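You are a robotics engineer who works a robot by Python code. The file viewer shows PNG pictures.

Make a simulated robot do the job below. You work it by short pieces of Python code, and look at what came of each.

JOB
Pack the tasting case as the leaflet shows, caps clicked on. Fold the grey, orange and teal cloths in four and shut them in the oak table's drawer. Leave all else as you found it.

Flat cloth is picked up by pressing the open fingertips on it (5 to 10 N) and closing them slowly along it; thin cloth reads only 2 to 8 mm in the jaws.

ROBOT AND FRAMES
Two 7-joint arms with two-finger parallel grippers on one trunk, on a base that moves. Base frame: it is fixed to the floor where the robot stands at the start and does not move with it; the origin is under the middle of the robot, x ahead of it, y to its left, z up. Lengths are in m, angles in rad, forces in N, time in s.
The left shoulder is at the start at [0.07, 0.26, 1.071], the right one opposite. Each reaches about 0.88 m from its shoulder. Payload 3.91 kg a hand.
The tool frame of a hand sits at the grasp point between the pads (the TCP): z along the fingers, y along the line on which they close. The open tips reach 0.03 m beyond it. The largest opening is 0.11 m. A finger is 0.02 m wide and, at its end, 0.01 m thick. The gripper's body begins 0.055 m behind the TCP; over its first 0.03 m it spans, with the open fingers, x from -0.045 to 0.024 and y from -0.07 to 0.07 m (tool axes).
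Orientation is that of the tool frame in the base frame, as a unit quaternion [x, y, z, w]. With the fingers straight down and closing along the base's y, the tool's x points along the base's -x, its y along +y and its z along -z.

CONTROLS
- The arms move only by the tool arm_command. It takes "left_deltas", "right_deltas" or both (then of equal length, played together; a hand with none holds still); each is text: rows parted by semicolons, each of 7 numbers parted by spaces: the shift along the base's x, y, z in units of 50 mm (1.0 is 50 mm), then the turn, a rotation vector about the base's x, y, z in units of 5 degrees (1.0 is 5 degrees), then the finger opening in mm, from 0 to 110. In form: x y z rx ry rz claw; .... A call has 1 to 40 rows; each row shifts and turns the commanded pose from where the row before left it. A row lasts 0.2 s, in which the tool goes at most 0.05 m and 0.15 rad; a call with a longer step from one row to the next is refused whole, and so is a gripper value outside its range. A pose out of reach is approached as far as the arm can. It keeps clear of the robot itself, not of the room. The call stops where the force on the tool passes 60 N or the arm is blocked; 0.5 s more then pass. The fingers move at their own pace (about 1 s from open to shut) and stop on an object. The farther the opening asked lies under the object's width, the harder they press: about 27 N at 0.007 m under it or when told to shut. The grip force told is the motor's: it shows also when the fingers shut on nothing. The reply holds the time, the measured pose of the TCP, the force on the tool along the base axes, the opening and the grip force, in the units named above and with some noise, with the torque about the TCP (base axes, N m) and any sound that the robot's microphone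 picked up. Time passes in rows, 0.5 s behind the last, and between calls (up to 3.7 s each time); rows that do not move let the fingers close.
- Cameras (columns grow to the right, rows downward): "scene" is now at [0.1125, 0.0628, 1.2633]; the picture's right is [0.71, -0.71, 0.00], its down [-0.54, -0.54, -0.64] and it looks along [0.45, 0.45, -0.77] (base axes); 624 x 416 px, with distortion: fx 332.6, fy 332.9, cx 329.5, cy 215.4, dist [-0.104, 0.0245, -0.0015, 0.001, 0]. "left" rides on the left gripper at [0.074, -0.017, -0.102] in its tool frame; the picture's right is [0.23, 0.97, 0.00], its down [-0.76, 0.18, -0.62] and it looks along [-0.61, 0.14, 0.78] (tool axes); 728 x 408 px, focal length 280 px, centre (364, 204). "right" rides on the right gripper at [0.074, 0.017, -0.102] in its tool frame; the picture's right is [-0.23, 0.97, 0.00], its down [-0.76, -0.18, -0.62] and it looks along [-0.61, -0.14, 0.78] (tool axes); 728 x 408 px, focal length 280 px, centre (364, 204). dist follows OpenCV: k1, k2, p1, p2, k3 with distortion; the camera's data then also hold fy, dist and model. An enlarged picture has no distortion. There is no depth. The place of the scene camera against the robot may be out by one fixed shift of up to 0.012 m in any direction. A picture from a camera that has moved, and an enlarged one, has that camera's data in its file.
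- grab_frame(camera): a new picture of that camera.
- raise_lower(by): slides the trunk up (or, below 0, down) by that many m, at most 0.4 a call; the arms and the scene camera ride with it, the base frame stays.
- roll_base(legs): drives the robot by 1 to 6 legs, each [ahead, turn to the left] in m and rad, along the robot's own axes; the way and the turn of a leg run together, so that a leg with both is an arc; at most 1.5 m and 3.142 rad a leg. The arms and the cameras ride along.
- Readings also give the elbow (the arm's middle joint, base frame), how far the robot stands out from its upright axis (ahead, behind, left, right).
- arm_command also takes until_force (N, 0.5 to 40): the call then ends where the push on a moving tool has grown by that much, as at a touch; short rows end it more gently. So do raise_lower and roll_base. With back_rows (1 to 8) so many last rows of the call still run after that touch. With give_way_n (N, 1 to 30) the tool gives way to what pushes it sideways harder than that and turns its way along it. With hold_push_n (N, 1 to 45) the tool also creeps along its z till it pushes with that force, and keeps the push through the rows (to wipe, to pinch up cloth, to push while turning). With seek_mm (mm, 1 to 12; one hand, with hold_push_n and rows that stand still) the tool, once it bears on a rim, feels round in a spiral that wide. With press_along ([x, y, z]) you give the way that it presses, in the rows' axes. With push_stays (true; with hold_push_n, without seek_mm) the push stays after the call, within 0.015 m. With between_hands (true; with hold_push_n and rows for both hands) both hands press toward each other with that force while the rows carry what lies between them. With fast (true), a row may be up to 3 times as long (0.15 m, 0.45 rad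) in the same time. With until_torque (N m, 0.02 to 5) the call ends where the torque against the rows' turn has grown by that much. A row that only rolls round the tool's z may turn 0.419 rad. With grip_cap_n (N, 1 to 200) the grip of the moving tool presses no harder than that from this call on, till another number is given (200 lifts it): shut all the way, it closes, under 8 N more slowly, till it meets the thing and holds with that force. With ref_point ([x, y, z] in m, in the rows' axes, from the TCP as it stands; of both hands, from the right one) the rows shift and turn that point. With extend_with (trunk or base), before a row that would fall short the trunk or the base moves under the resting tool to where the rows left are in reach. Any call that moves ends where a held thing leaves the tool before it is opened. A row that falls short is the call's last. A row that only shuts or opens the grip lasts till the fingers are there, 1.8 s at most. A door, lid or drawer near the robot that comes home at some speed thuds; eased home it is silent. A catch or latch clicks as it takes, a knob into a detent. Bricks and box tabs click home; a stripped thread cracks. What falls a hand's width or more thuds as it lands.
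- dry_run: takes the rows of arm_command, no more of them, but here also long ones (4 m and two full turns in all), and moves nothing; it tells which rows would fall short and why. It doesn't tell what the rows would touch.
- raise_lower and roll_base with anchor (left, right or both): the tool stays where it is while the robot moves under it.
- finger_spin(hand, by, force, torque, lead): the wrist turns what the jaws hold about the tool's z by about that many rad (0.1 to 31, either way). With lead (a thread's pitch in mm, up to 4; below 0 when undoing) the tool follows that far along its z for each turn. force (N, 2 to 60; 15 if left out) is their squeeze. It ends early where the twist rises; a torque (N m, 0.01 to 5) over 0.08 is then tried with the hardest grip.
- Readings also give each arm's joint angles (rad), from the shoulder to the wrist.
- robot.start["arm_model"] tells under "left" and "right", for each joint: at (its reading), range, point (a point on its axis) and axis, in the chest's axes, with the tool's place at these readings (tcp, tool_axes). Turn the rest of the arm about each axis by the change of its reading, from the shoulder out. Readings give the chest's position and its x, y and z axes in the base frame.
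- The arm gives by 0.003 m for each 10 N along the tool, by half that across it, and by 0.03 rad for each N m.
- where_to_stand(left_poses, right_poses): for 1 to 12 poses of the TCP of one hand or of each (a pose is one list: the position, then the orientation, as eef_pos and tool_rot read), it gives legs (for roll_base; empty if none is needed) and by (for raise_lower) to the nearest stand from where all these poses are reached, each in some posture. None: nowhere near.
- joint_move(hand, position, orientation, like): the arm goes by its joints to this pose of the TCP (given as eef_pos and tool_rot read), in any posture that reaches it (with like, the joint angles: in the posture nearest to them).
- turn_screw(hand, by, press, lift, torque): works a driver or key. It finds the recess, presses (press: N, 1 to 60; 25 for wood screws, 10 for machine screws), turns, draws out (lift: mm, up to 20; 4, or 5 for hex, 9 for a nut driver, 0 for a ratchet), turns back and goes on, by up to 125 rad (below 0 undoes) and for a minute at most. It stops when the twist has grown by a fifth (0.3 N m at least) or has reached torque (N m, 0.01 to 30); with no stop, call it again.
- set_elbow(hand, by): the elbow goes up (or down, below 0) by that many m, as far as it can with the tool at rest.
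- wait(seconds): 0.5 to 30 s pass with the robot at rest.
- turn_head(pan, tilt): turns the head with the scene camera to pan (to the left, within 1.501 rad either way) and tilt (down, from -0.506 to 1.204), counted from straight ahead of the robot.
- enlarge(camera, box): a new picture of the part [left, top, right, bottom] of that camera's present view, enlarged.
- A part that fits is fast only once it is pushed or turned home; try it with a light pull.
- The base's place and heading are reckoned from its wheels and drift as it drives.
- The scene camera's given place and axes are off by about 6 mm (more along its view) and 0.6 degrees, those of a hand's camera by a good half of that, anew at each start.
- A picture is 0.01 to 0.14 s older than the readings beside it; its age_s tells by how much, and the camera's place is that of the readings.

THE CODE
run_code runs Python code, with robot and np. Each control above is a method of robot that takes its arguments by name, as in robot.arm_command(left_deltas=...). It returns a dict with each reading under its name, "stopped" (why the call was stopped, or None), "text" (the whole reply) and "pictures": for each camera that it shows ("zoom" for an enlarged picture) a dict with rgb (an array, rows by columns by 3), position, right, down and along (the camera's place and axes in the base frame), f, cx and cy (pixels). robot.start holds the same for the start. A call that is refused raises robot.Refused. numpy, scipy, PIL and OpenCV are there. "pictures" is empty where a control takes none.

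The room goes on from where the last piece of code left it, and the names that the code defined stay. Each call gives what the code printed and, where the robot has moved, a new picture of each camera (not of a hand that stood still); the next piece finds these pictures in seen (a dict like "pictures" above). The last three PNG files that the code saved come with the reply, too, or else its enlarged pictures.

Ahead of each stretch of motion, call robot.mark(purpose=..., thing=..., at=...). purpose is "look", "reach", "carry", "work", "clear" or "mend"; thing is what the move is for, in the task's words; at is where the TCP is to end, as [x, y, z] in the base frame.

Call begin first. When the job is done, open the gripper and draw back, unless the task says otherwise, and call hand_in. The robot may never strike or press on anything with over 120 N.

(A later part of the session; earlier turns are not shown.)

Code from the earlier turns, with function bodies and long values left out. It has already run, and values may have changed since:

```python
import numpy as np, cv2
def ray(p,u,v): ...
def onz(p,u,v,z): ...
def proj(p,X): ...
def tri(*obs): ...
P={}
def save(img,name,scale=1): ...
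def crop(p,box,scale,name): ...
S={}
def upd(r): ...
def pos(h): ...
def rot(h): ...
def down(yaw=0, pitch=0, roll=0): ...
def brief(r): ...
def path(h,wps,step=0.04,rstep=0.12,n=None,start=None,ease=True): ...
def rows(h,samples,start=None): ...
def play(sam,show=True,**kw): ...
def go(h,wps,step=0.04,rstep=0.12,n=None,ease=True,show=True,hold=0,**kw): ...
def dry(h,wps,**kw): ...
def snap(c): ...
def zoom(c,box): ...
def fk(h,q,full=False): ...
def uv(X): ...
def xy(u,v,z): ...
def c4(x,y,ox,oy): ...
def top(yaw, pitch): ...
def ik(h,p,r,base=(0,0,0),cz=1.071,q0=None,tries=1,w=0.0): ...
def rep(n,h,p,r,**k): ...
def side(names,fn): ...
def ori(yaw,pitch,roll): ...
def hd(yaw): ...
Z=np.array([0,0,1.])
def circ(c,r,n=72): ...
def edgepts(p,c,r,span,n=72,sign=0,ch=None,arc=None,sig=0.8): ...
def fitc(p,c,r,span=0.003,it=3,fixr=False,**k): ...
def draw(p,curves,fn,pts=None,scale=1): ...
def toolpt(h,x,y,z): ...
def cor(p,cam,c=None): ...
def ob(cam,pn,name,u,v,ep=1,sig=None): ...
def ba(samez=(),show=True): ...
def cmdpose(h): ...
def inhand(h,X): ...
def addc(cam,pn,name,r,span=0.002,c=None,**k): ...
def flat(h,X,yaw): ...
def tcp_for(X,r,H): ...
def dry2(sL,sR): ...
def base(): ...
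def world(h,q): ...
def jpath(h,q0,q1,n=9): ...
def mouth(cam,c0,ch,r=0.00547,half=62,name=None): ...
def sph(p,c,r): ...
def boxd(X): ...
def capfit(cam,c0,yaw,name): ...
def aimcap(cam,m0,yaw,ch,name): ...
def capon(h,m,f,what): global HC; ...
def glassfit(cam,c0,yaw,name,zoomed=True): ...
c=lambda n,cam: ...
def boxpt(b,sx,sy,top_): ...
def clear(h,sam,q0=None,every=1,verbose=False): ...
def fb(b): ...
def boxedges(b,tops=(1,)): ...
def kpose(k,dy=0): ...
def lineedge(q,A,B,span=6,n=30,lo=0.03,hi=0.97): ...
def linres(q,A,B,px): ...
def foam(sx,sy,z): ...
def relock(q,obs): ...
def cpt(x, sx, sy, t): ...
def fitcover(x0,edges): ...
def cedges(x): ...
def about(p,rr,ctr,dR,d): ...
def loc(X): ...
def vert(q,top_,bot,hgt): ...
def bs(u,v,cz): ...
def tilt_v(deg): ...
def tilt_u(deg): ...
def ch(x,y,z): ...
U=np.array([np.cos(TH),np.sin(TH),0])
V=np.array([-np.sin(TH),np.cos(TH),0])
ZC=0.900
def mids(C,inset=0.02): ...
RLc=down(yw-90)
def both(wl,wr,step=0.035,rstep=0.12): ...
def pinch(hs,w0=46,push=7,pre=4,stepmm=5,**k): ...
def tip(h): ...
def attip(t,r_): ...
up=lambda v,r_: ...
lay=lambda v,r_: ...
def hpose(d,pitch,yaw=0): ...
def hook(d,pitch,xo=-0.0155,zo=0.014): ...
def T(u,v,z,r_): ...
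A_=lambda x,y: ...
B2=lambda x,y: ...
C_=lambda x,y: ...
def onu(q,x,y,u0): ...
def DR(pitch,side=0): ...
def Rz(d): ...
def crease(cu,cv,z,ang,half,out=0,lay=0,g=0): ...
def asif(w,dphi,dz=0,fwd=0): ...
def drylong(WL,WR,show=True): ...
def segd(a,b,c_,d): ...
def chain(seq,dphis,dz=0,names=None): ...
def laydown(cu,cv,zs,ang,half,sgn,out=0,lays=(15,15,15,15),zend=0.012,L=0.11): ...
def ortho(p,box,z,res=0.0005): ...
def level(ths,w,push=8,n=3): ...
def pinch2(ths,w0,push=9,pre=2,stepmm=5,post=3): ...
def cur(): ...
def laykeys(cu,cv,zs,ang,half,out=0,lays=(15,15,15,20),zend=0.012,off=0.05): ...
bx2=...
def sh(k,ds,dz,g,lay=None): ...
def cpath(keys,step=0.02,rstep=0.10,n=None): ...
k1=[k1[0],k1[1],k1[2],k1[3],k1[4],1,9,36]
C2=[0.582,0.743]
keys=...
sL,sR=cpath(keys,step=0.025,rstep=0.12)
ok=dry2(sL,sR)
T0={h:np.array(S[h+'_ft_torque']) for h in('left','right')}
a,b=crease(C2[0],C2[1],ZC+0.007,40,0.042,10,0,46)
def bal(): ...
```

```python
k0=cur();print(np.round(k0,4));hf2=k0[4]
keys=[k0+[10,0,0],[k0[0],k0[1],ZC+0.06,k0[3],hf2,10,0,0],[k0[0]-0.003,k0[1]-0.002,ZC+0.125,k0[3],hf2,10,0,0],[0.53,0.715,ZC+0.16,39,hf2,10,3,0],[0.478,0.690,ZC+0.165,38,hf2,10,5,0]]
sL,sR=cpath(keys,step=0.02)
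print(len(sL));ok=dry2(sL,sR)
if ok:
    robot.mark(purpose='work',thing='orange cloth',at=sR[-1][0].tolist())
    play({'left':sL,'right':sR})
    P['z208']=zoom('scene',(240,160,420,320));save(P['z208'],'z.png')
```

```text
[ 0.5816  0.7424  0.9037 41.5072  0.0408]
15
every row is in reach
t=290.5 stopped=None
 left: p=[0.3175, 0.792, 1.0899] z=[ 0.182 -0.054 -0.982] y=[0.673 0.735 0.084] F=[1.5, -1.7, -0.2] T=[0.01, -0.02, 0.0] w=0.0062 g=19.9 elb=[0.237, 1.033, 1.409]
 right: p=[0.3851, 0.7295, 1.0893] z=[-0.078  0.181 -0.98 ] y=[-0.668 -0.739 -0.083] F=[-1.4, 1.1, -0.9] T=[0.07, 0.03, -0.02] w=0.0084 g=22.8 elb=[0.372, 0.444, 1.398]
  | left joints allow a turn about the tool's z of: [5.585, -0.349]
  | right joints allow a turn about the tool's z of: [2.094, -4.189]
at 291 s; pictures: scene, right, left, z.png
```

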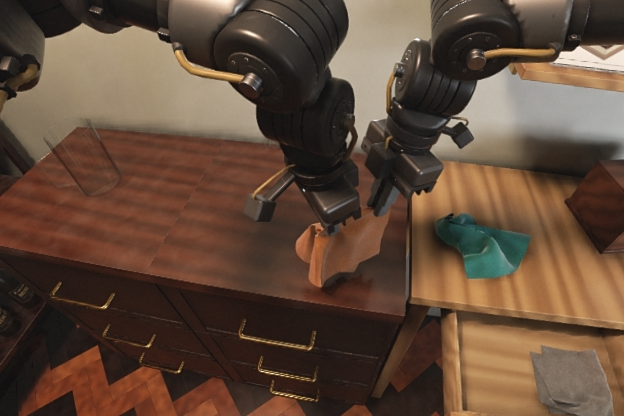

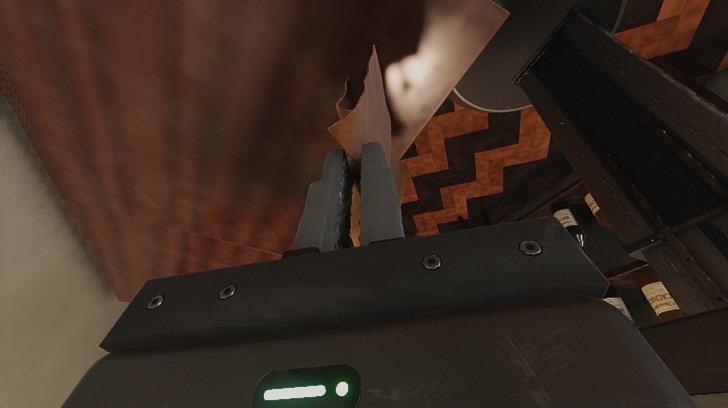

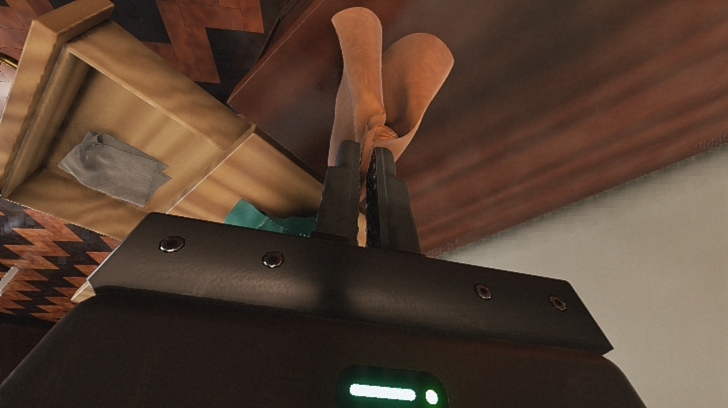

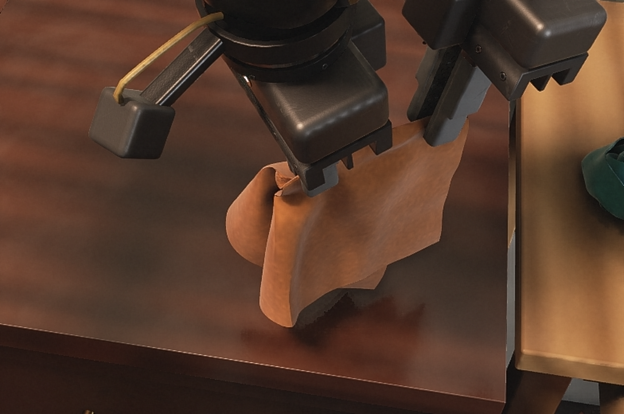

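```python
P['zr208']=zoom('right',(280,20,480,220));P['zl208']=zoom('left',(280,0,480,200));P['zs208']=zoom('scene',(285,195,405,305))
save(P['zr208'],'a.png');save(P['zl208'],'b.png');save(P['zs208'],'c.png',1.5)
```

```text
at 292 s; pictures: a.png, b.png, c.png
```

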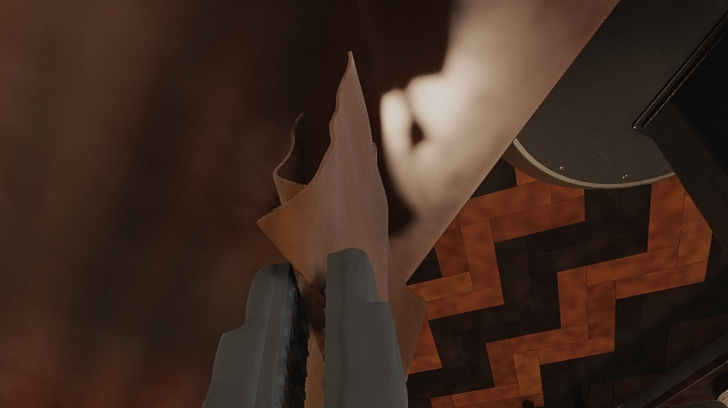

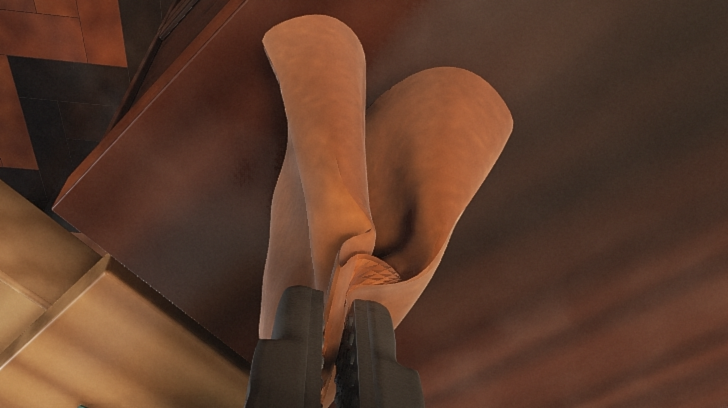

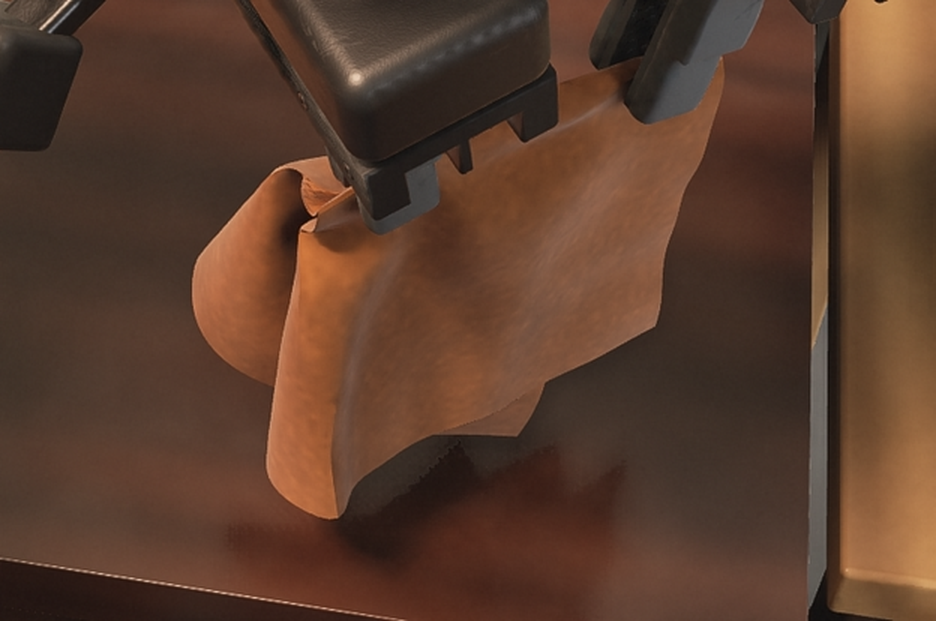

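```python
zs=c('zs208','scene');zr=c('zr208','right');zl=c('zl208','left')
kc=cur();Cc=xy(kc[0],kc[1],kc[2]);dd=Rz(kc[3]).apply(V);ee=Rz(kc[3]).apply(U)
def loc(X): X=X-Cc;return np.array([X@ee,X@dd,X[2]]).round(3)
print('half',kc)
X,e=tri((zs,655/1.5,325/1.5),(zr,350,52));print('near outer corner',loc(X),e)
def onplane(p,u,v,off=0):
    o,d=ray(p,u,v);t=((Cc+off*ee-o)@ee)/(d@ee);return o+t*d
for off in(-0.02,0,0.02):
    print(off,'low corner',loc(onplane(zs,520/1.5,435/1.5,off)),'far outer',loc(onplane(zr,302,115,off+0.02)))
X,e=tri((zs,335/1.5,518/1.5),(zl,265,40));print('near cone',loc(X),e)
X,e=tri((zs,195/1.5,290/1.5),(zl,500,100));print('far cone',loc(X),e)
P['zs208b']=zoom('scene',(320,250,380,295));save(P['zs208b'],'c.png',1.5)
im=np.clip((P['zr208']['rgb']/255.)**0.6*255*1.2,0,255);save(im[20:400,200:480],'a.png',2.5)
```

```text
half [np.float64(0.47872313342973755), np.float64(0.6906269178807414), np.float64(1.0601664757142149), np.float64(37.266468731465395), np.float64(0.04077569089667322)]
near outer corner [-0.01  -0.054 -0.118] [0.0006, 0.0006]
-0.02 low corner [-0.02   0.003 -0.129] far outer [ 0.    -0.066 -0.046]
0 low corner [ 0.    -0.012 -0.169] far outer [ 0.02  -0.022 -0.146]
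0.02 low corner [ 0.02  -0.027 -0.208] far outer [ 0.04   0.022 -0.246]
near cone [-0.025  0.07  -0.116] [0.0014, 0.0014]
far cone [ 0.056  0.077 -0.092] [0.0019, 0.0019]
at 292 s; pictures: c.png, a.png
```

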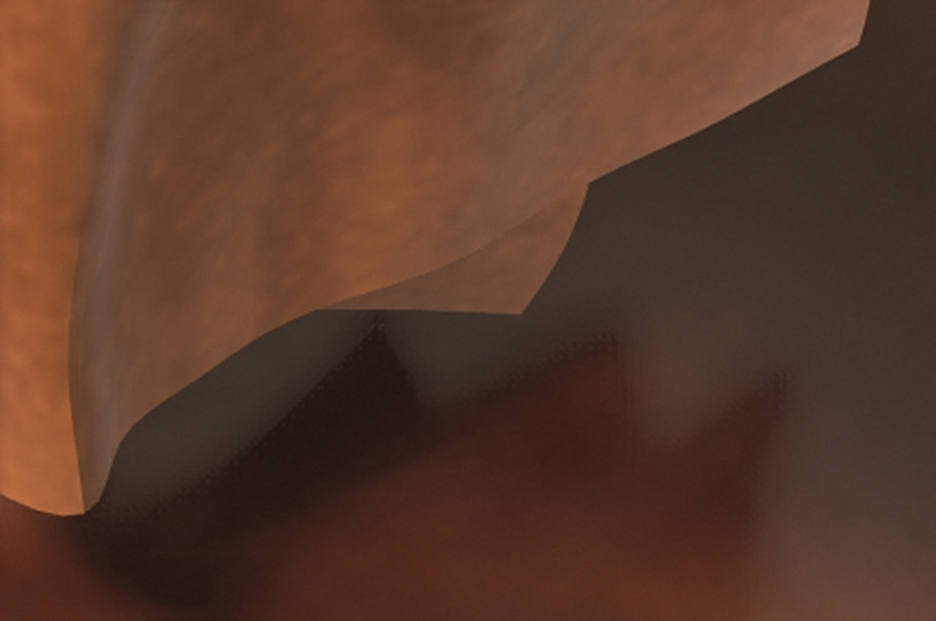

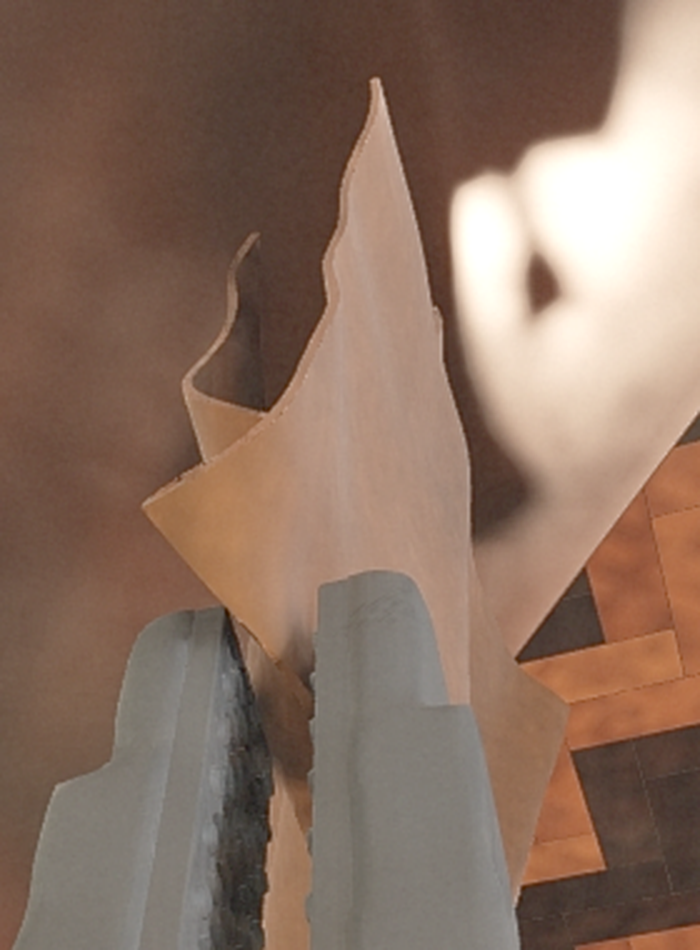

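```python
def one(h,u,v,z,ang,out=0,lay=0,g=0):
    a,b=crease(u,v,z,ang,0,out,lay,g);return a if h=='left' else b
def chain1(h,seq,dz=0,dphi=0,q=None):
    q=np.array(S[h+'_joint angles']) if q is None else q
    for i,w in enumerate(seq):
        w=asif(w,dphi,dz);_,m,e,q,p_=ik(h,w[0],w[1],q0=q,w=0.3,**base());print(i,f'err {e:.2f} m {-m:.2f} {q.round(2)} elbow {uv(p_[3]).round(2)} wrist {uv(p_[5]).round(2)}')
    return q
print('two hands up');chain([crease(0.48,0.73,ZC+0.22,40,hf2,10,0),crease(0.47,0.76,ZC+0.285,45,hf2,10,0)],[0,0])
print('right drag');chain1('right',[one('right',0.497,0.731,ZC+0.285,45,10),one('right',0.47,0.745,ZC+0.27,75,15),one('right',0.53,0.735,ZC+0.2,80,15),one('right',0.62,0.72,ZC+0.11,80,0),one('right',0.715,0.705,ZC+0.02,80,-18)]);
print('lay-fold');chain([crease(0.49,0.75,ZC,-10,0.1),crease(0.5,0.76,ZC+0.15,-20,0.1),crease(0.545,0.77,ZC+0.27,-50,0.1),crease(0.62,0.70,ZC+0.12,-50,0.1,0,10),crease(0.545,0.77,ZC+0.01,-50,0.1,0,10)],[0]*5)
```

```text
two hands up
0 L err 0.00 m 0.26 [ 2.13  0.34 -1.72  2.1  -1.21  0.34  2.47] | R err 0.00 m 0.33 [ 2.12  0.03 -1.89  1.53 -1.13  0.67  0.93] | arms 0.139
1 L err 0.00 m 0.22 [ 2.28  0.42 -1.69  2.11 -1.25  0.5   2.52] | R err 0.00 m 0.31 [ 2.26 -0.09 -1.92  1.36 -1.14  0.88  0.81] | arms 0.139
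right drag
0 err 0.01 m 0.32 [ 2.26 -0.09 -1.92  1.38 -1.13  0.88  0.83] elbow [0.39 0.48 1.48] wrist [0.52 0.7  1.4 ]
1 err 0.00 m 0.23 [ 2.29 -0.17 -2.05  1.35 -0.98  1.07  0.4 ] elbow [0.38 0.51 1.48] wrist [0.52 0.73 1.38]
2 err 0.00 m 0.14 [ 2.15 -0.26 -2.28  1.16 -0.88  1.1   0.2 ] elbow [0.4  0.54 1.43] wrist [0.59 0.73 1.31]
3 err 0.00 m 0.08 [ 1.98 -0.32 -2.43  1.01 -0.82  0.82  0.14] elbow [0.42 0.56 1.37] wrist [0.62 0.72 1.23]
4 err 0.01 m 0.00 [ 1.69 -0.4  -2.57  0.69 -0.83  0.51  0.01] elbow [0.43 0.58 1.27] wrist [0.65 0.72 1.13]
lay-fold
0 L err 0.01 m 0.41 [ 1.79  0.33 -2.15  1.82 -1.03  0.08  1.23] | R err 0.01 m 0.31 [ 1.71  0.03 -1.98  1.76 -1.15  0.06  1.93] | arms 0.200
1 L err 0.00 m 0.32 [ 2.08  0.34 -2.09  1.77 -1.15  0.41  0.99] | R err 0.00 m 0.21 [ 1.99  0.05 -1.8   1.82 -1.26  0.36  2.17] | arms 0.200
2 L err 0.01 m 0.12 [ 2.29  0.03 -2.45  1.23 -1.    0.95  0.23] | R err 0.00 m 0.08 [ 2.2  -0.06 -1.72  1.57 -1.38  0.63  2.56] | arms 0.177
3 L err 0.00 m 0.20 [ 1.93 -0.03 -2.36  1.01 -0.81  0.67  0.31] | R err 0.00 m 0.19 [ 1.98 -0.03 -2.    1.6  -1.27  0.29  2.5 ] | arms 0.185
4 L err 0.01 m 0.22 [ 1.84  0.24 -2.34  1.47 -0.71  0.27  0.37] | R err 0.00 m 0.16 [ 1.77 -0.24 -2.03  1.62 -1.22  0.11  2.75] | arms 0.199
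at 292 s; pictures: none, as the robot has not moved
```

```python
k0=cur()
keys=[k0+[10,5,0],[0.485,0.735,ZC+0.235,44,hf2,10,2,0],[0.485,0.795,ZC+0.29,50,hf2,10,0,0]]
sL,sR=cpath(keys,step=0.03)
e=sL[-1];dl=Rz(50).apply(V)
relL=[(e[0],e[1],30.)]*3+path('left',[(e[0]+0.03*dl+[0,0,0.03],e[1],34.),T(0.47,0.97,ZC+0.24,RLc)+(42,)],step=0.04,start=(e[0],e[1],30.))
relR=[sR[-1]]*len(relL)
ok=dry2(sL+relL,sR+relR)
chain1('right',[sR[-1],one('right',0.53,0.77,ZC+0.24,55,10),one('right',0.61,0.712,ZC+0.12,55,0),one('right',0.705,0.645,ZC+0.02,55,-15)])
if ok:
    robot.mark(purpose='mend',thing='orange cloth',at=sR[-1][0].tolist())
    play({'left':sL+relL,'right':sR+relR})
    P['s209']=snap('scene');P['r209']=snap('right');P['l209']=snap('left')
    P['z209']=zoom('scene',(200,130,440,330));save(P['z209'],'z.png',1.5)
```

```text
every row is in reach
0 err 0.01 m 0.15 [ 2.3  -0.25 -2.12  1.16 -0.98  1.07  0.75] elbow [0.37 0.54 1.48] wrist [0.55 0.74 1.41]
1 err 0.00 m 0.13 [ 2.21 -0.27 -2.17  1.16 -0.92  1.01  0.67] elbow [0.38 0.54 1.45] wrist [0.56 0.75 1.36]
2 err 0.00 m 0.12 [ 2.01 -0.28 -2.36  1.09 -0.88  0.77  0.56] elbow [0.42 0.54 1.38] wrist [0.61 0.71 1.24]
3 err 0.01 m 0.00 [ 1.72 -0.33 -2.57  0.75 -0.93  0.56  0.35] elbow [0.44 0.56 1.28] wrist [0.66 0.68 1.13]
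t=296.8 stopped=None
 left: p=[0.2965, 1.0379, 1.17] z=[ 0.001  0.002 -1.   ] y=[0.985 0.173 0.002] F=[-0.1, -0.6, -0.2] T=[0.07, -0.02, 0.0] w=0.0413 g=0.1 elb=[0.094, 1.175, 1.467]
 right: p=[0.3806, 0.8434, 1.2196] z=[-0.15   0.086 -0.985] y=[-0.502 -0.865  0.001] F=[-0.1, -0.2, -0.6] T=[0.03, 0.02, -0.01] w=0.0081 g=22.1 elb=[0.277, 0.597, 1.467]
  | left joints allow a turn about the tool's z of: [4.189, -1.745]
  | right joints allow a turn about the tool's z of: [2.618, -2.269]
at 299 s; pictures: scene, right, left, z.png
```

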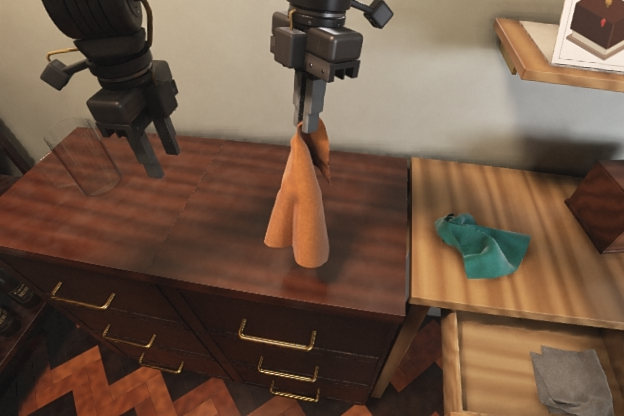

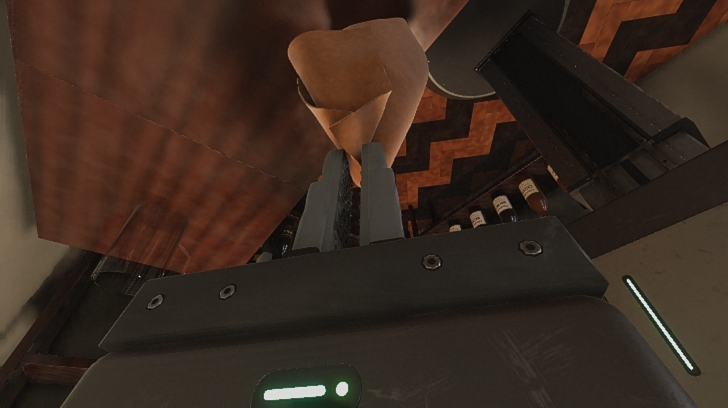

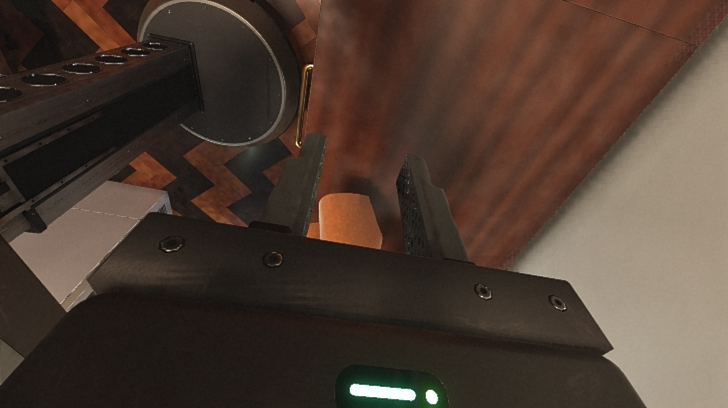

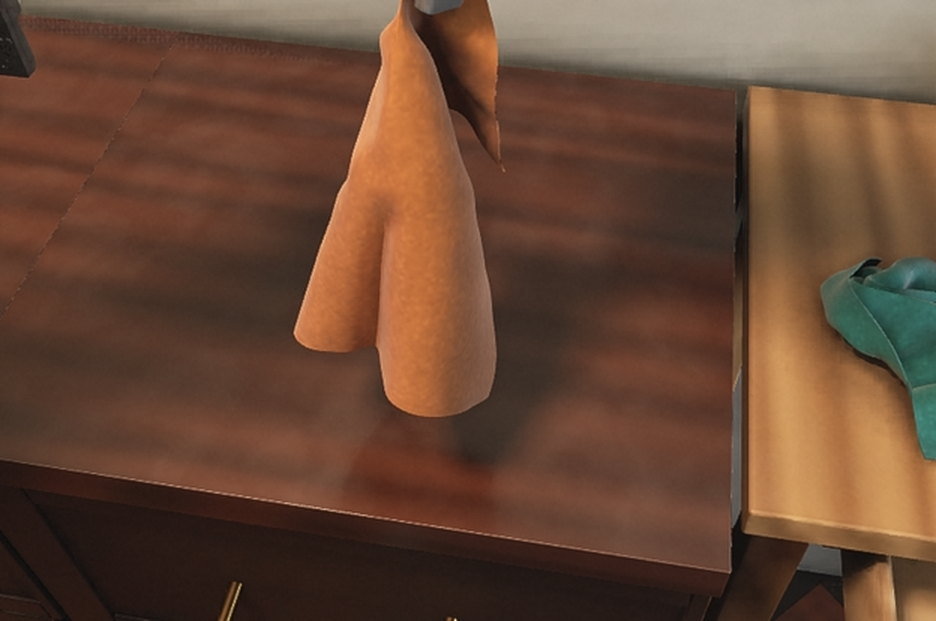

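```python
P['zr209']=zoom('right',(270,0,450,200));P['zs209']=zoom('scene',(250,110,350,280))
save(np.clip((P['zr209']['rgb']/255.)**0.7*255*1.15,0,255),'a.png',2);save(P['zs209'],'c.png',2)
print(uv(tip('right')))
```

```text
[0.5159 0.7687 1.1901]
at 300 s; pictures: a.png, c.png
```

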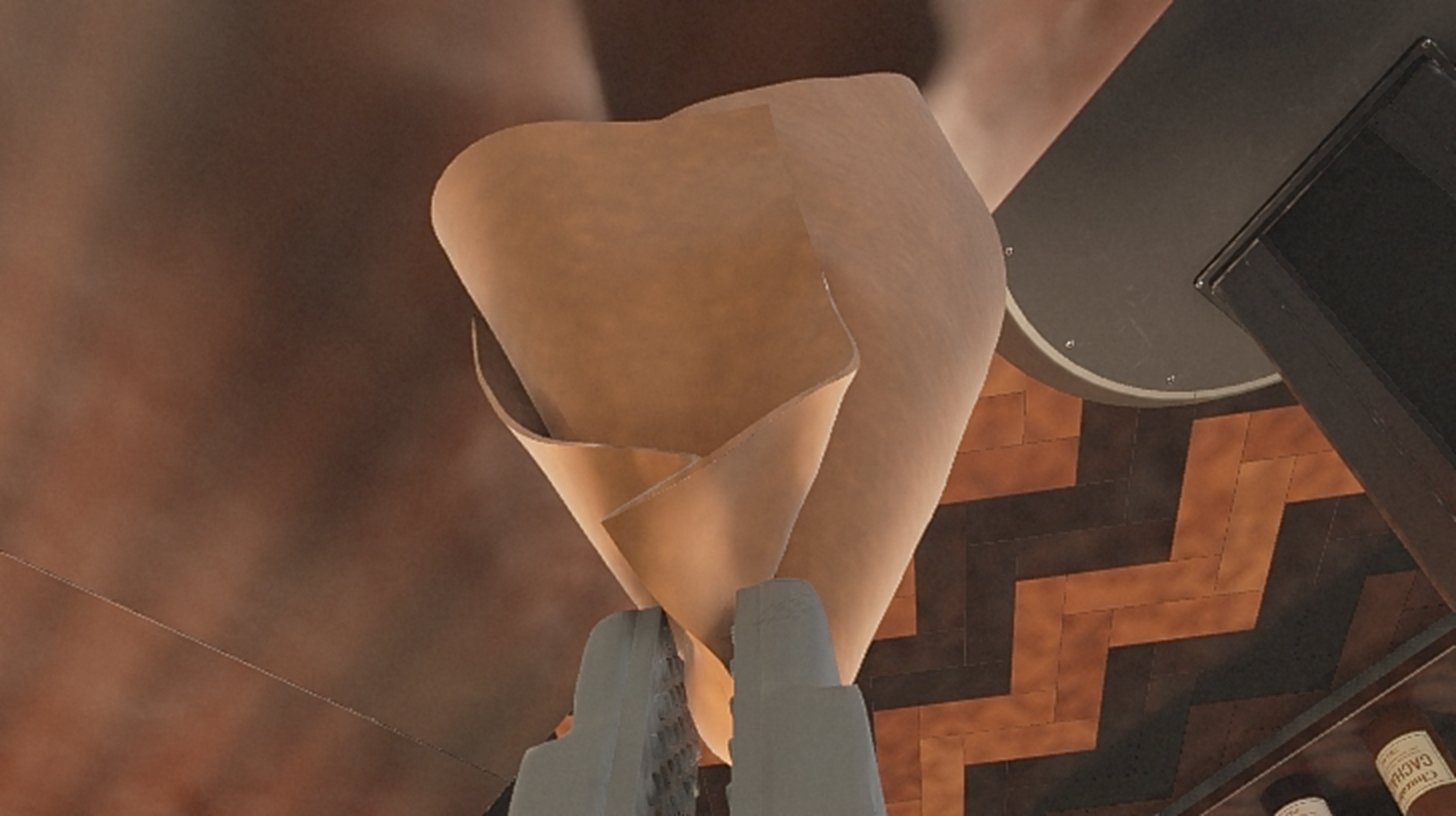

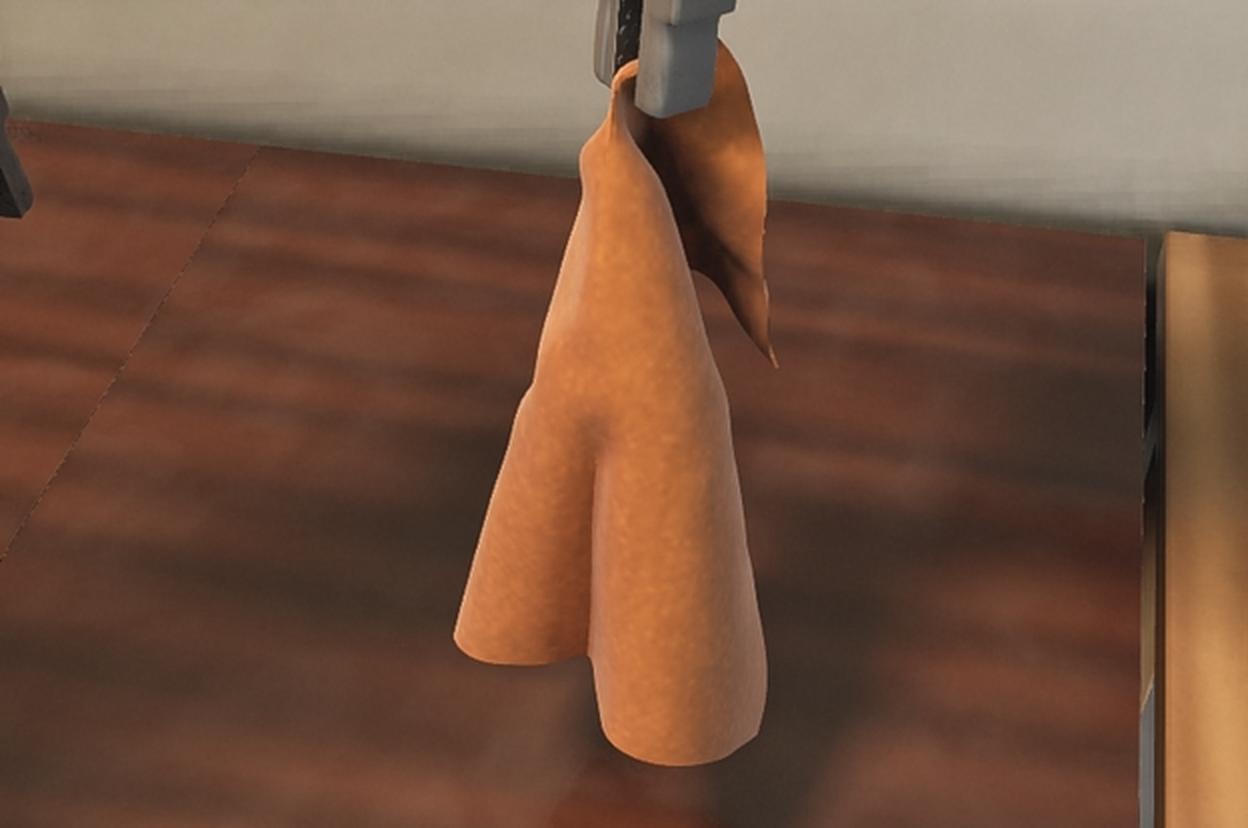

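```python
zs=c('zs209','scene');zr=c('zr209','right')
tR=tip('right');Rr_=rot('right');ee=Rz(50).apply(U);dd=Rz(50).apply(V)
def loc(X): X=X-tR;return np.array([X@ee,X@dd,X[2]]).round(3)
X,e=tri((zs,777/2,367/2),(zr,770/2,105/2));print('C2',uv(X).round(3),loc(X),e);C2X=X
def match(pa,pxs,pb,curve):
    cv_=np.array(curve,float);t=np.linspace(0,len(cv_)-1,200);cc=np.c_[np.interp(t,range(len(cv_)),cv_[:,0]),np.interp(t,range(len(cv_)),cv_[:,1])]
    o=[]
    for px in pxs:
        best=min(((tri((pa,*px),(pb,*q)),q) for q in cc),key=lambda x:x[0][1][0]);o.append(best[0][0]);print(np.round(px,0),'->',best[1].round(0),loc(best[0][0]),best[0][1])
    return np.array(o)
print('E2');E2=match(zs,np.array([(755,340),(730,305),(700,272)])/2,zr,np.array([(770,105),(720,110),(660,120),(590,122),(520,128),(460,155),(435,200)])/2)
print('E1');E1=match(zs,np.array([(768,300),(765,230),(762,160),(745,80),(722,42)])/2,zr,np.array([(770,105),(800,200),(825,275),(858,360),(780,408),(700,460),(605,520)])/2)
print('lobe');match(zs,np.array([(760,735),(690,765)])/2,zr,np.array([(660,120),(720,98),(800,80),(905,75),(990,215),(1005,270)])/2)
for L in(0.11,0.12,0.13):
    o,d=ray(zr,473/2,320/2);ts=np.linspace(0.1,0.5,400);Xs=o+ts[:,None]*d;i=np.argmin(abs(np.linalg.norm(Xs-tR,axis=1)-L)+(Xs[:,2]>tR[2]));print('C1 at',L,loc(Xs[i]))
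```

```text
C2 [0.525 0.734 1.079] [-0.021 -0.029 -0.111] [0.0007, 0.0007]
E2
[378. 170.] -> [351.  56.] [-0.008 -0.031 -0.109] [0.0, 0.0]
[365. 152.] -> [301.  61.] [ 0.009 -0.034 -0.107] [0.0, 0.0]
[350. 136.] -> [247.  70.] [ 0.027 -0.036 -0.105] [0.0, 0.0]
E1
[384. 150.] -> [399.  97.] [-0.022 -0.024 -0.079] [0.0, 0.0]
[382. 115.] -> [416. 146.] [-0.024 -0.021 -0.049] [0.0, 0.0]
[381.  80.] -> [418. 187.] [-0.023 -0.021 -0.024] [0.0001, 0.0001]
[372.  40.] -> [367. 219.] [-0.01  -0.026 -0.006] [0.0, 0.0]
[361.  21.] -> [325. 246.] [-0.    -0.026  0.001] [0.0001, 0.0001]
lobe
[380. 368.] -> [453.  39.] [-0.058  0.012 -0.247] [0.0014, 0.0014]
[345. 382.] -> [395.  41.] [-0.026  0.02  -0.297] [0.0001, 0.0001]
C1 at 0.11 [ 0.042 -0.01  -0.101]
C1 at 0.12 [ 0.045 -0.006 -0.111]
C1 at 0.13 [ 0.048 -0.002 -0.121]
at 300 s; pictures: none, as the robot has not moved
```

```python
aR=-45;tRn=(0.54,0.735,ZC+0.30)
wR=one('right',*tRn,aR,10,0,0)
e2=Rz(aR).apply(U);d2=Rz(aR).apply(V)
G=xy(*tRn)+0.003*e2-0.030*d2+[0,0,-0.097]
hdL=aR-8
def lev(h,X,heading,out=90,g=22):
    x=uv(X);return one(h,x[0],x[1],x[2],heading+(90 if h=='left' else -90),out,0,g)
eL=Rz(hdL).apply(U)
pre=lev('left',G-0.06*eL,hdL);fin=lev('left',G,hdL)
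print(uv(G),uv(pre[1].apply([0,0,1])).round(2),uv(pre[1].apply([1,0,0])).round(2))
mid=one('left',0.46,0.89,ZC+0.215,20,45,0,30)
chain1('left',[mid,pre,fin]);chain1('right',[one('right',0.53,0.75,ZC+0.295,0,10),wR])
sL,sR=both([mid,pre],[one('right',0.53,0.75,ZC+0.295,0,10),wR],step=0.035,rstep=0.12)
print(len(sL));ok=dry2(sL+[fin],sR+[wR])
```

```text
[0.5209 0.7117 1.103 ] [ 0.6 -0.8 -0. ] [ 0.  0. -1.]
0 err 0.00 m 0.25 [ 2.13  1.13 -2.02  2.26 -0.67  0.28  1.6 ] elbow [0.22 1.26 1.34] wrist [0.41 1.04 1.27]
1 err 0.01 m 0.13 [ 1.21  0.96 -1.86  2.39  0.5  -0.34  0.96] elbow [0.28 1.23 1.16] wrist [0.35 0.94 1.1 ]
2 err 0.00 m 0.24 [ 1.23  0.79 -1.81  2.27  0.47 -0.42  1.02] elbow [0.33 1.18 1.15] wrist [0.39 0.89 1.1 ]
0 err 0.01 m 0.18 [ 2.19 -0.1  -1.8   1.26 -1.28  0.7   1.5 ] elbow [0.4  0.49 1.46] wrist [0.53 0.71 1.41]
1 err 0.01 m 0.10 [ 2.19 -0.08 -1.73  1.32 -1.37  0.54  2.29] elbow [0.4  0.48 1.47] wrist [0.51 0.71 1.42]
17
every row is in reach
at 300 s; pictures: scene
```

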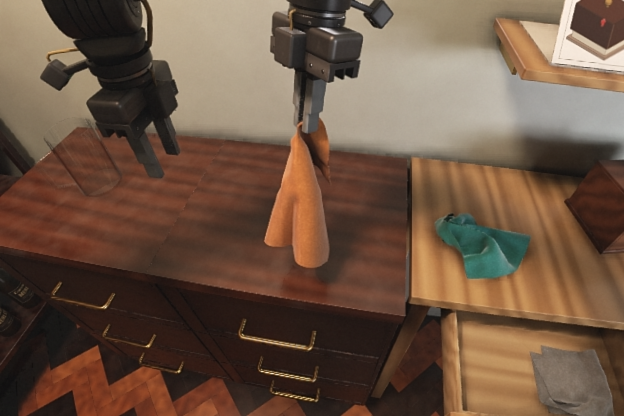

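```python
lc=c('l209','left');rc=c('r209','right')
print(uv(onz(lc,218,72,0.02)).round(2),uv(onz(rc,487,50,0.02)).round(2))
for px in((145,30),(290,70),(225,146)): print(uv(onz(lc,*px,0.02)).round(2))
# column edges at several heights
for px in((0,100),(0,190),(0,250)):
    print(px,[uv(onz(lc,*px,z)).round(2) for z in(0.6,0.8,1.0)])
for px in((728,140),(600,215),(690,125),(575,10)):
    print('r',px,[uv(onz(rc,*px,z)).round(2) for z in(0.4,0.6,0.8,1.0)])
print([k for k in P.keys()][:200])
```

```text
[-0.07  0.62  0.02] [-0.16  0.71  0.02]
[-0.33  0.71  0.02]
[0.22 0.7  0.02]
[-0.07  0.28  0.02]
(0, 100) [array([-0.34,  0.63,  0.6 ]), array([-0.1 ,  0.76,  0.8 ]), array([0.13, 0.88, 1.  ])]
(0, 190) [array([-0.48,  0.33,  0.6 ]), array([-0.2 ,  0.54,  0.8 ]), array([0.08, 0.76, 1.  ])]
(0, 250) [array([-0.63,  0.03,  0.6 ]), array([-0.3 ,  0.33,  0.8 ]), array([0.02, 0.63, 1.  ])]
r (728, 140) [array([-1.05,  0.33,  0.4 ]), array([-0.69,  0.41,  0.6 ]), array([-0.33,  0.49,  0.8 ]), array([0.02, 0.57, 1.  ])]
r (600, 215) [array([-1.15,  0.84,  0.4 ]), array([-0.77,  0.81,  0.6 ]), array([-0.39,  0.78,  0.8 ]), array([-0.01,  0.74,  1.  ])]
r (690, 125) [array([-0.82,  0.4 ,  0.4 ]), array([-0.52,  0.46,  0.6 ]), array([-0.21,  0.53,  0.8 ]), array([0.1 , 0.59, 1.  ])]
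r (575, 10) [array([-0.06,  0.5 ,  0.4 ]), array([0.08, 0.54, 0.6 ]), array([0.22, 0.58, 0.8 ]), array([0.36, 0.63, 1.  ])]
['s0', 'l0', 'r0', 's1', 's2', 's3', 'r3', 'z3a', 'z3b', 'z3c', 'zr3', 'z3d', 'z3e', 'z3f', 's4', 'r4', 'l4', 'z4a', 'z4b', 'zr4a', 'zr4b', 'zl4', 'r5', 's5', 'zr5a', 'zr5b', 'zr5c', 'zr6', 'zr6b', 'r7', 's7', 'zr7a', 'zr7b', 'zr7c', 'zr7d', 'zr7e', 'zr8a', 'zr8b', 'zr8c', 'zr9a', 'zr9b', 'l10', 'r10', 's10', 'zl10a', 'zl10b', 'zl10c', 'zr10a', 'zr11', 'zr12', 'l13', 'r13', 's13', 'zr13a', 'zr13b', 'zl13a', 'zr13c', 'zr14', 'zr15', 'zr15a', 'zr15b', 'z16a', 'z16b', 'r17', 'zr17a', 'zr17b', 'zr18', 'zr19', 'zr19b', 'zr20', 'z20', 'z21', 'z22', 'zl23b', 'l23', 'zl23', 'zl24', 'zl25', 'za', 'zb', 'zl26', 'zl27', 'zl28', 'l28', 'zl28b', 'zl28c', 'zl29', 'zl30', 'l31', 'zl31h', 'zl31', 'zl32', 'l32', 'l33', 'l34', 'r34', 'zr34', 'zr35', 'zr36h', 'zr36', 'zr37', 'zl38a', 'zl38b', 'zl38c', 'zl39', 'l40', 's40', 'zl40', 'z40', 'zr41', 'z41', 'zl41', 'zr42', 'z42', 'zl42', 'zr43', 's44', 'z44', 'l44', 'zl44', 's45', 'z45a', 'z45b', 'z45c', 'l46', 'r46', 's46', 's47', 'l47', 'r47', 'z47a', 'z47b', 'zr47', 'zl47', 'z47c', 'zr48', 'zl48', 'z48', 'zr49', 'zl49', 'z49', 'z50', 'z51', 'z52', 'r52', 's52', 'zr52', 's53', 'r54', 'l54', 'z55', 'zl55', 'zl55b', 'z55b', 'r56', 'r57', 'zr57', 'z57', 'z58', 'l58', 'zl58', 'zr58', 'z58b', 'z59', 'zr59', 'r59', 'z60', 'z61', 'z62', 'zr62', 'z62b', 'r63', 'zr63', 'z63', 'zr64', 'z64', 'zr65', 'z65', 'r65', 's200', 'l200', 'r200', 'l201', 'r201', 's201', 'l202', 'r202', 's202', 'z203', 'l204', 'r204', 's204', 'l205', 'r205', 's205', 'l206', 'r206', 's206', 'l207', 'r207']
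at 300 s; pictures: none, as the robot has not moved
```

```python
robot.mark(purpose='mend',thing='orange cloth',at=fin[0].tolist())
play({'left':sL,'right':sR})
robot.wait(seconds=1.0)
P['s210']=snap('scene');P['l210']=snap('left');P['r210']=snap('right')
q=proj(c('s210','scene'),G);P['zs210']=zoom('scene',(q[0]-75,q[1]-70,q[0]+75,q[1]+80));save(P['zs210'],'c.png',1.5)
```

```text
t=304.3 stopped=None
 left: p=[0.3241, 0.852, 1.1028] z=[ 0.73  -0.684 -0.   ] y=[0.684 0.73  0.009] F=[0.1, -0.4, 0.1] T=[0.1, 0.0, 0.01] w=0.0235 g=0.1 elb=[0.068, 1.256, 1.16]
 right: p=[0.4024, 0.8124, 1.2296] z=[ 0.098  0.14  -0.985] y=[-0.814  0.581  0.002] F=[-0.3, -0.2, -0.5] T=[0.01, -0.05, 0.0] w=0.0027 g=6.9 elb=[0.296, 0.538, 1.483]
  | left joints allow a turn about the tool's z of: [3.84, -1.92]
  | right joints allow a turn about the tool's z of: [0.698, -5.934]
at 307 s; pictures: scene, right, left, c.png
```

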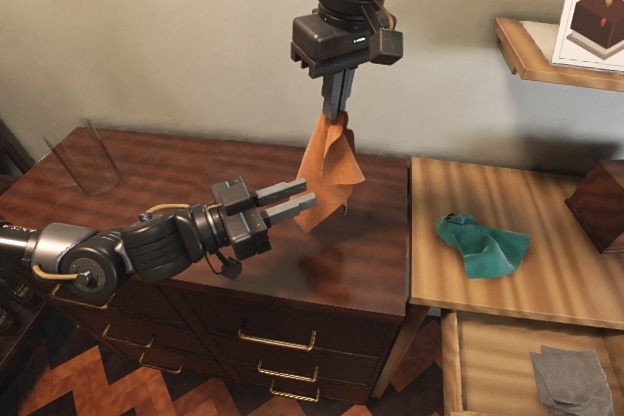

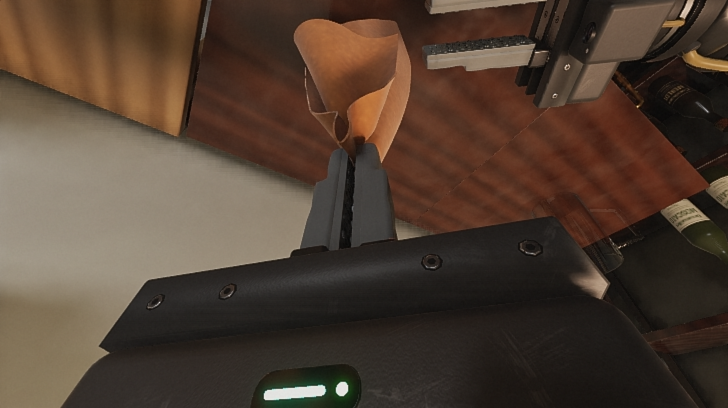

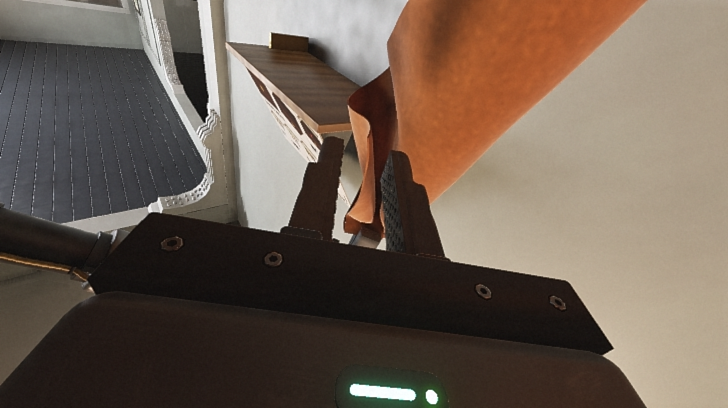

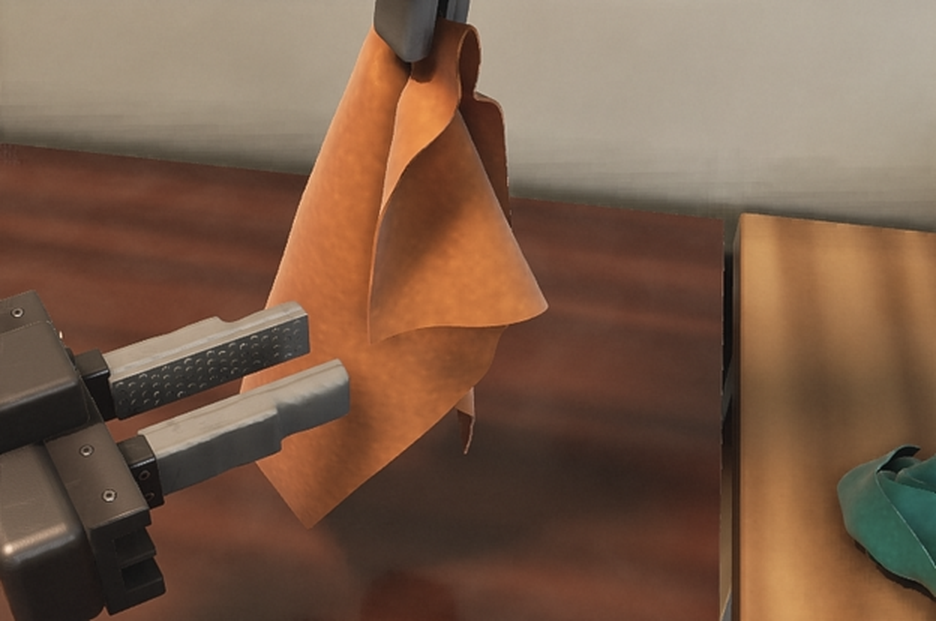

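```python
P['zr210']=zoom('right',(280,0,460,120));save(P['zr210'],'a.png',1.5)
zs=c('zs210','scene');zr=c('zr210','right');lc=c('l210','left')
def tl(h,X): return rot(h).inv().apply(X-tip(h)).round(4)
o,d=ray(zs,372/1.5,343/1.5);Xs=o+np.linspace(0.45,0.62,18)[:,None]*d
draw(zr,[Xs],'a.png',scale=1.5)
P['zl210']=zoom('left',(290,50,450,260));draw(c('zl210','left'),[Xs],'b.png',scale=2)
for X in Xs: print(tl('left',X),proj(zr,X).round(0)*1.5,proj(c('zl210','left'),X).round(0)*2)
```

```text
[-0.0282 -0.0323  0.0041] [ 861. -105.] [450. 532.]
[-0.0212 -0.0259  0.0073] [814.5 -40.5] [502. 492.]
[-0.0142 -0.0194  0.0105] [772.5  16.5] [554. 450.]
[-0.0073 -0.013   0.0137] [736.5  67.5] [606. 408.]
[-0.0003 -0.0066  0.0169] [703.5 114. ] [658. 366.]
[ 0.0066 -0.0001  0.0201] [673.5 154.5] [712. 324.]
[0.0136 0.0063 0.0233] [648. 192.] [766. 282.]
[0.0206 0.0127 0.0265] [622.5 226.5] [820. 238.]
[0.0275 0.0191 0.0297] [600. 258.] [874. 194.]
[0.0345 0.0256 0.0329] [580.5 286.5] [930. 150.]
[0.0414 0.032  0.0361] [561. 312.] [986. 104.]
[0.0484 0.0384 0.0393] [543.  337.5] [1042.   60.]
[0.0553 0.0449 0.0425] [528. 360.] [1098.   14.]
[0.0623 0.0513 0.0457] [513. 381.] [1156.  -32.]
[0.0693 0.0577 0.0489] [498.  400.5] [1216.  -80.]
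[0.0762 0.0642 0.0521] [486.  418.5] [1274. -126.]
[0.0832 0.0706 0.0553] [472.5 435. ] [1334. -174.]
[0.0901 0.077  0.0585] [462.  451.5] [1394. -222.]
at 307 s; pictures: a.png, b.png
```

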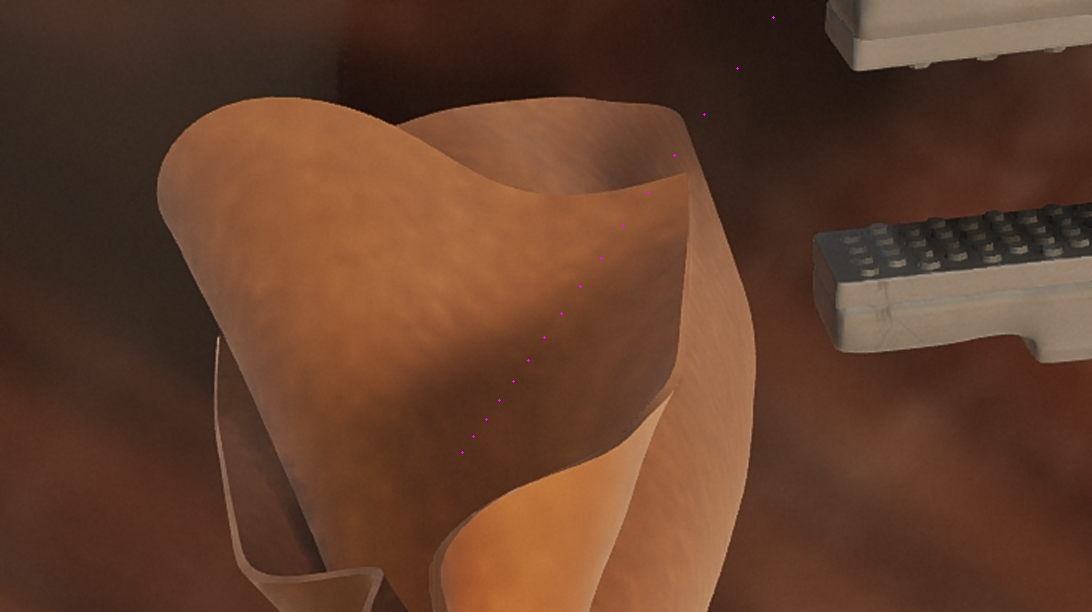

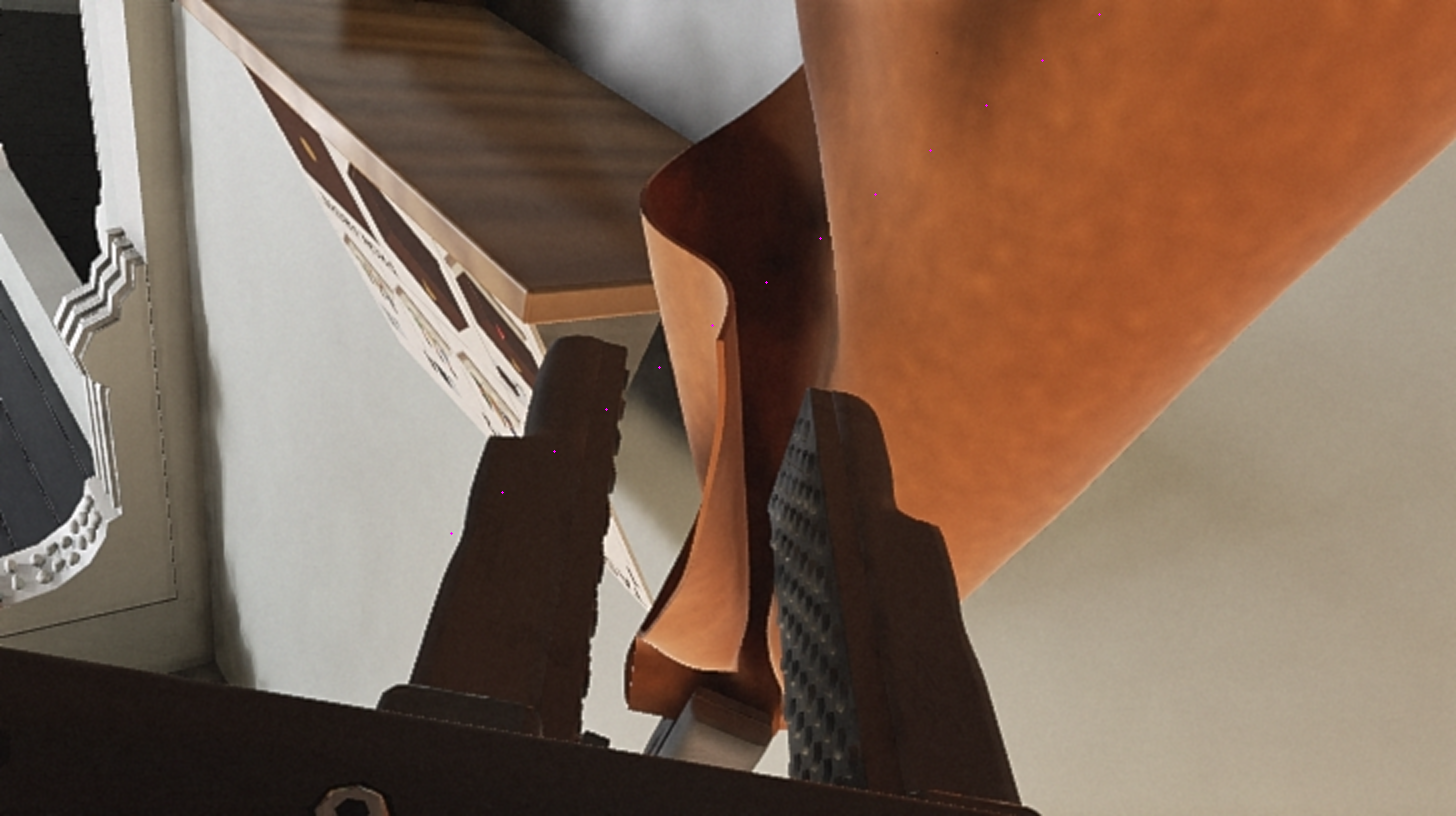

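```python
r_=rot('left');p_=pos('left')+r_.apply([-0.006,0.0,0.042])
s=path('left',[(p_,r_,22)],step=0.015)
play({'left':s+[(p_,r_,0.)]*5})
P['zl211']=zoom('left',(290,50,450,260));save(P['zl211'],'b.png')
```

```text
t=309.8 stopped=None
 left: p=[0.3553, 0.8228, 1.1084] z=[ 0.73  -0.684 -0.002] y=[0.684 0.73  0.008] F=[-0.2, -0.5, 0.3] T=[0.13, 0.01, 0.05] w=0.0019 g=26.6 elb=[0.11, 1.232, 1.161]
 right: p=[0.4024, 0.8122, 1.2292] z=[ 0.098  0.14  -0.985] y=[-0.815  0.579  0.001] F=[-0.2, -0.3, -0.5] T=[0.04, -0.04, 0.0] w=0.0027 g=7.6 elb=[0.296, 0.538, 1.483]
  | left joints allow a turn about the tool's z of: [4.014, -1.92]
at 310 s; pictures: scene, left, b.png
```

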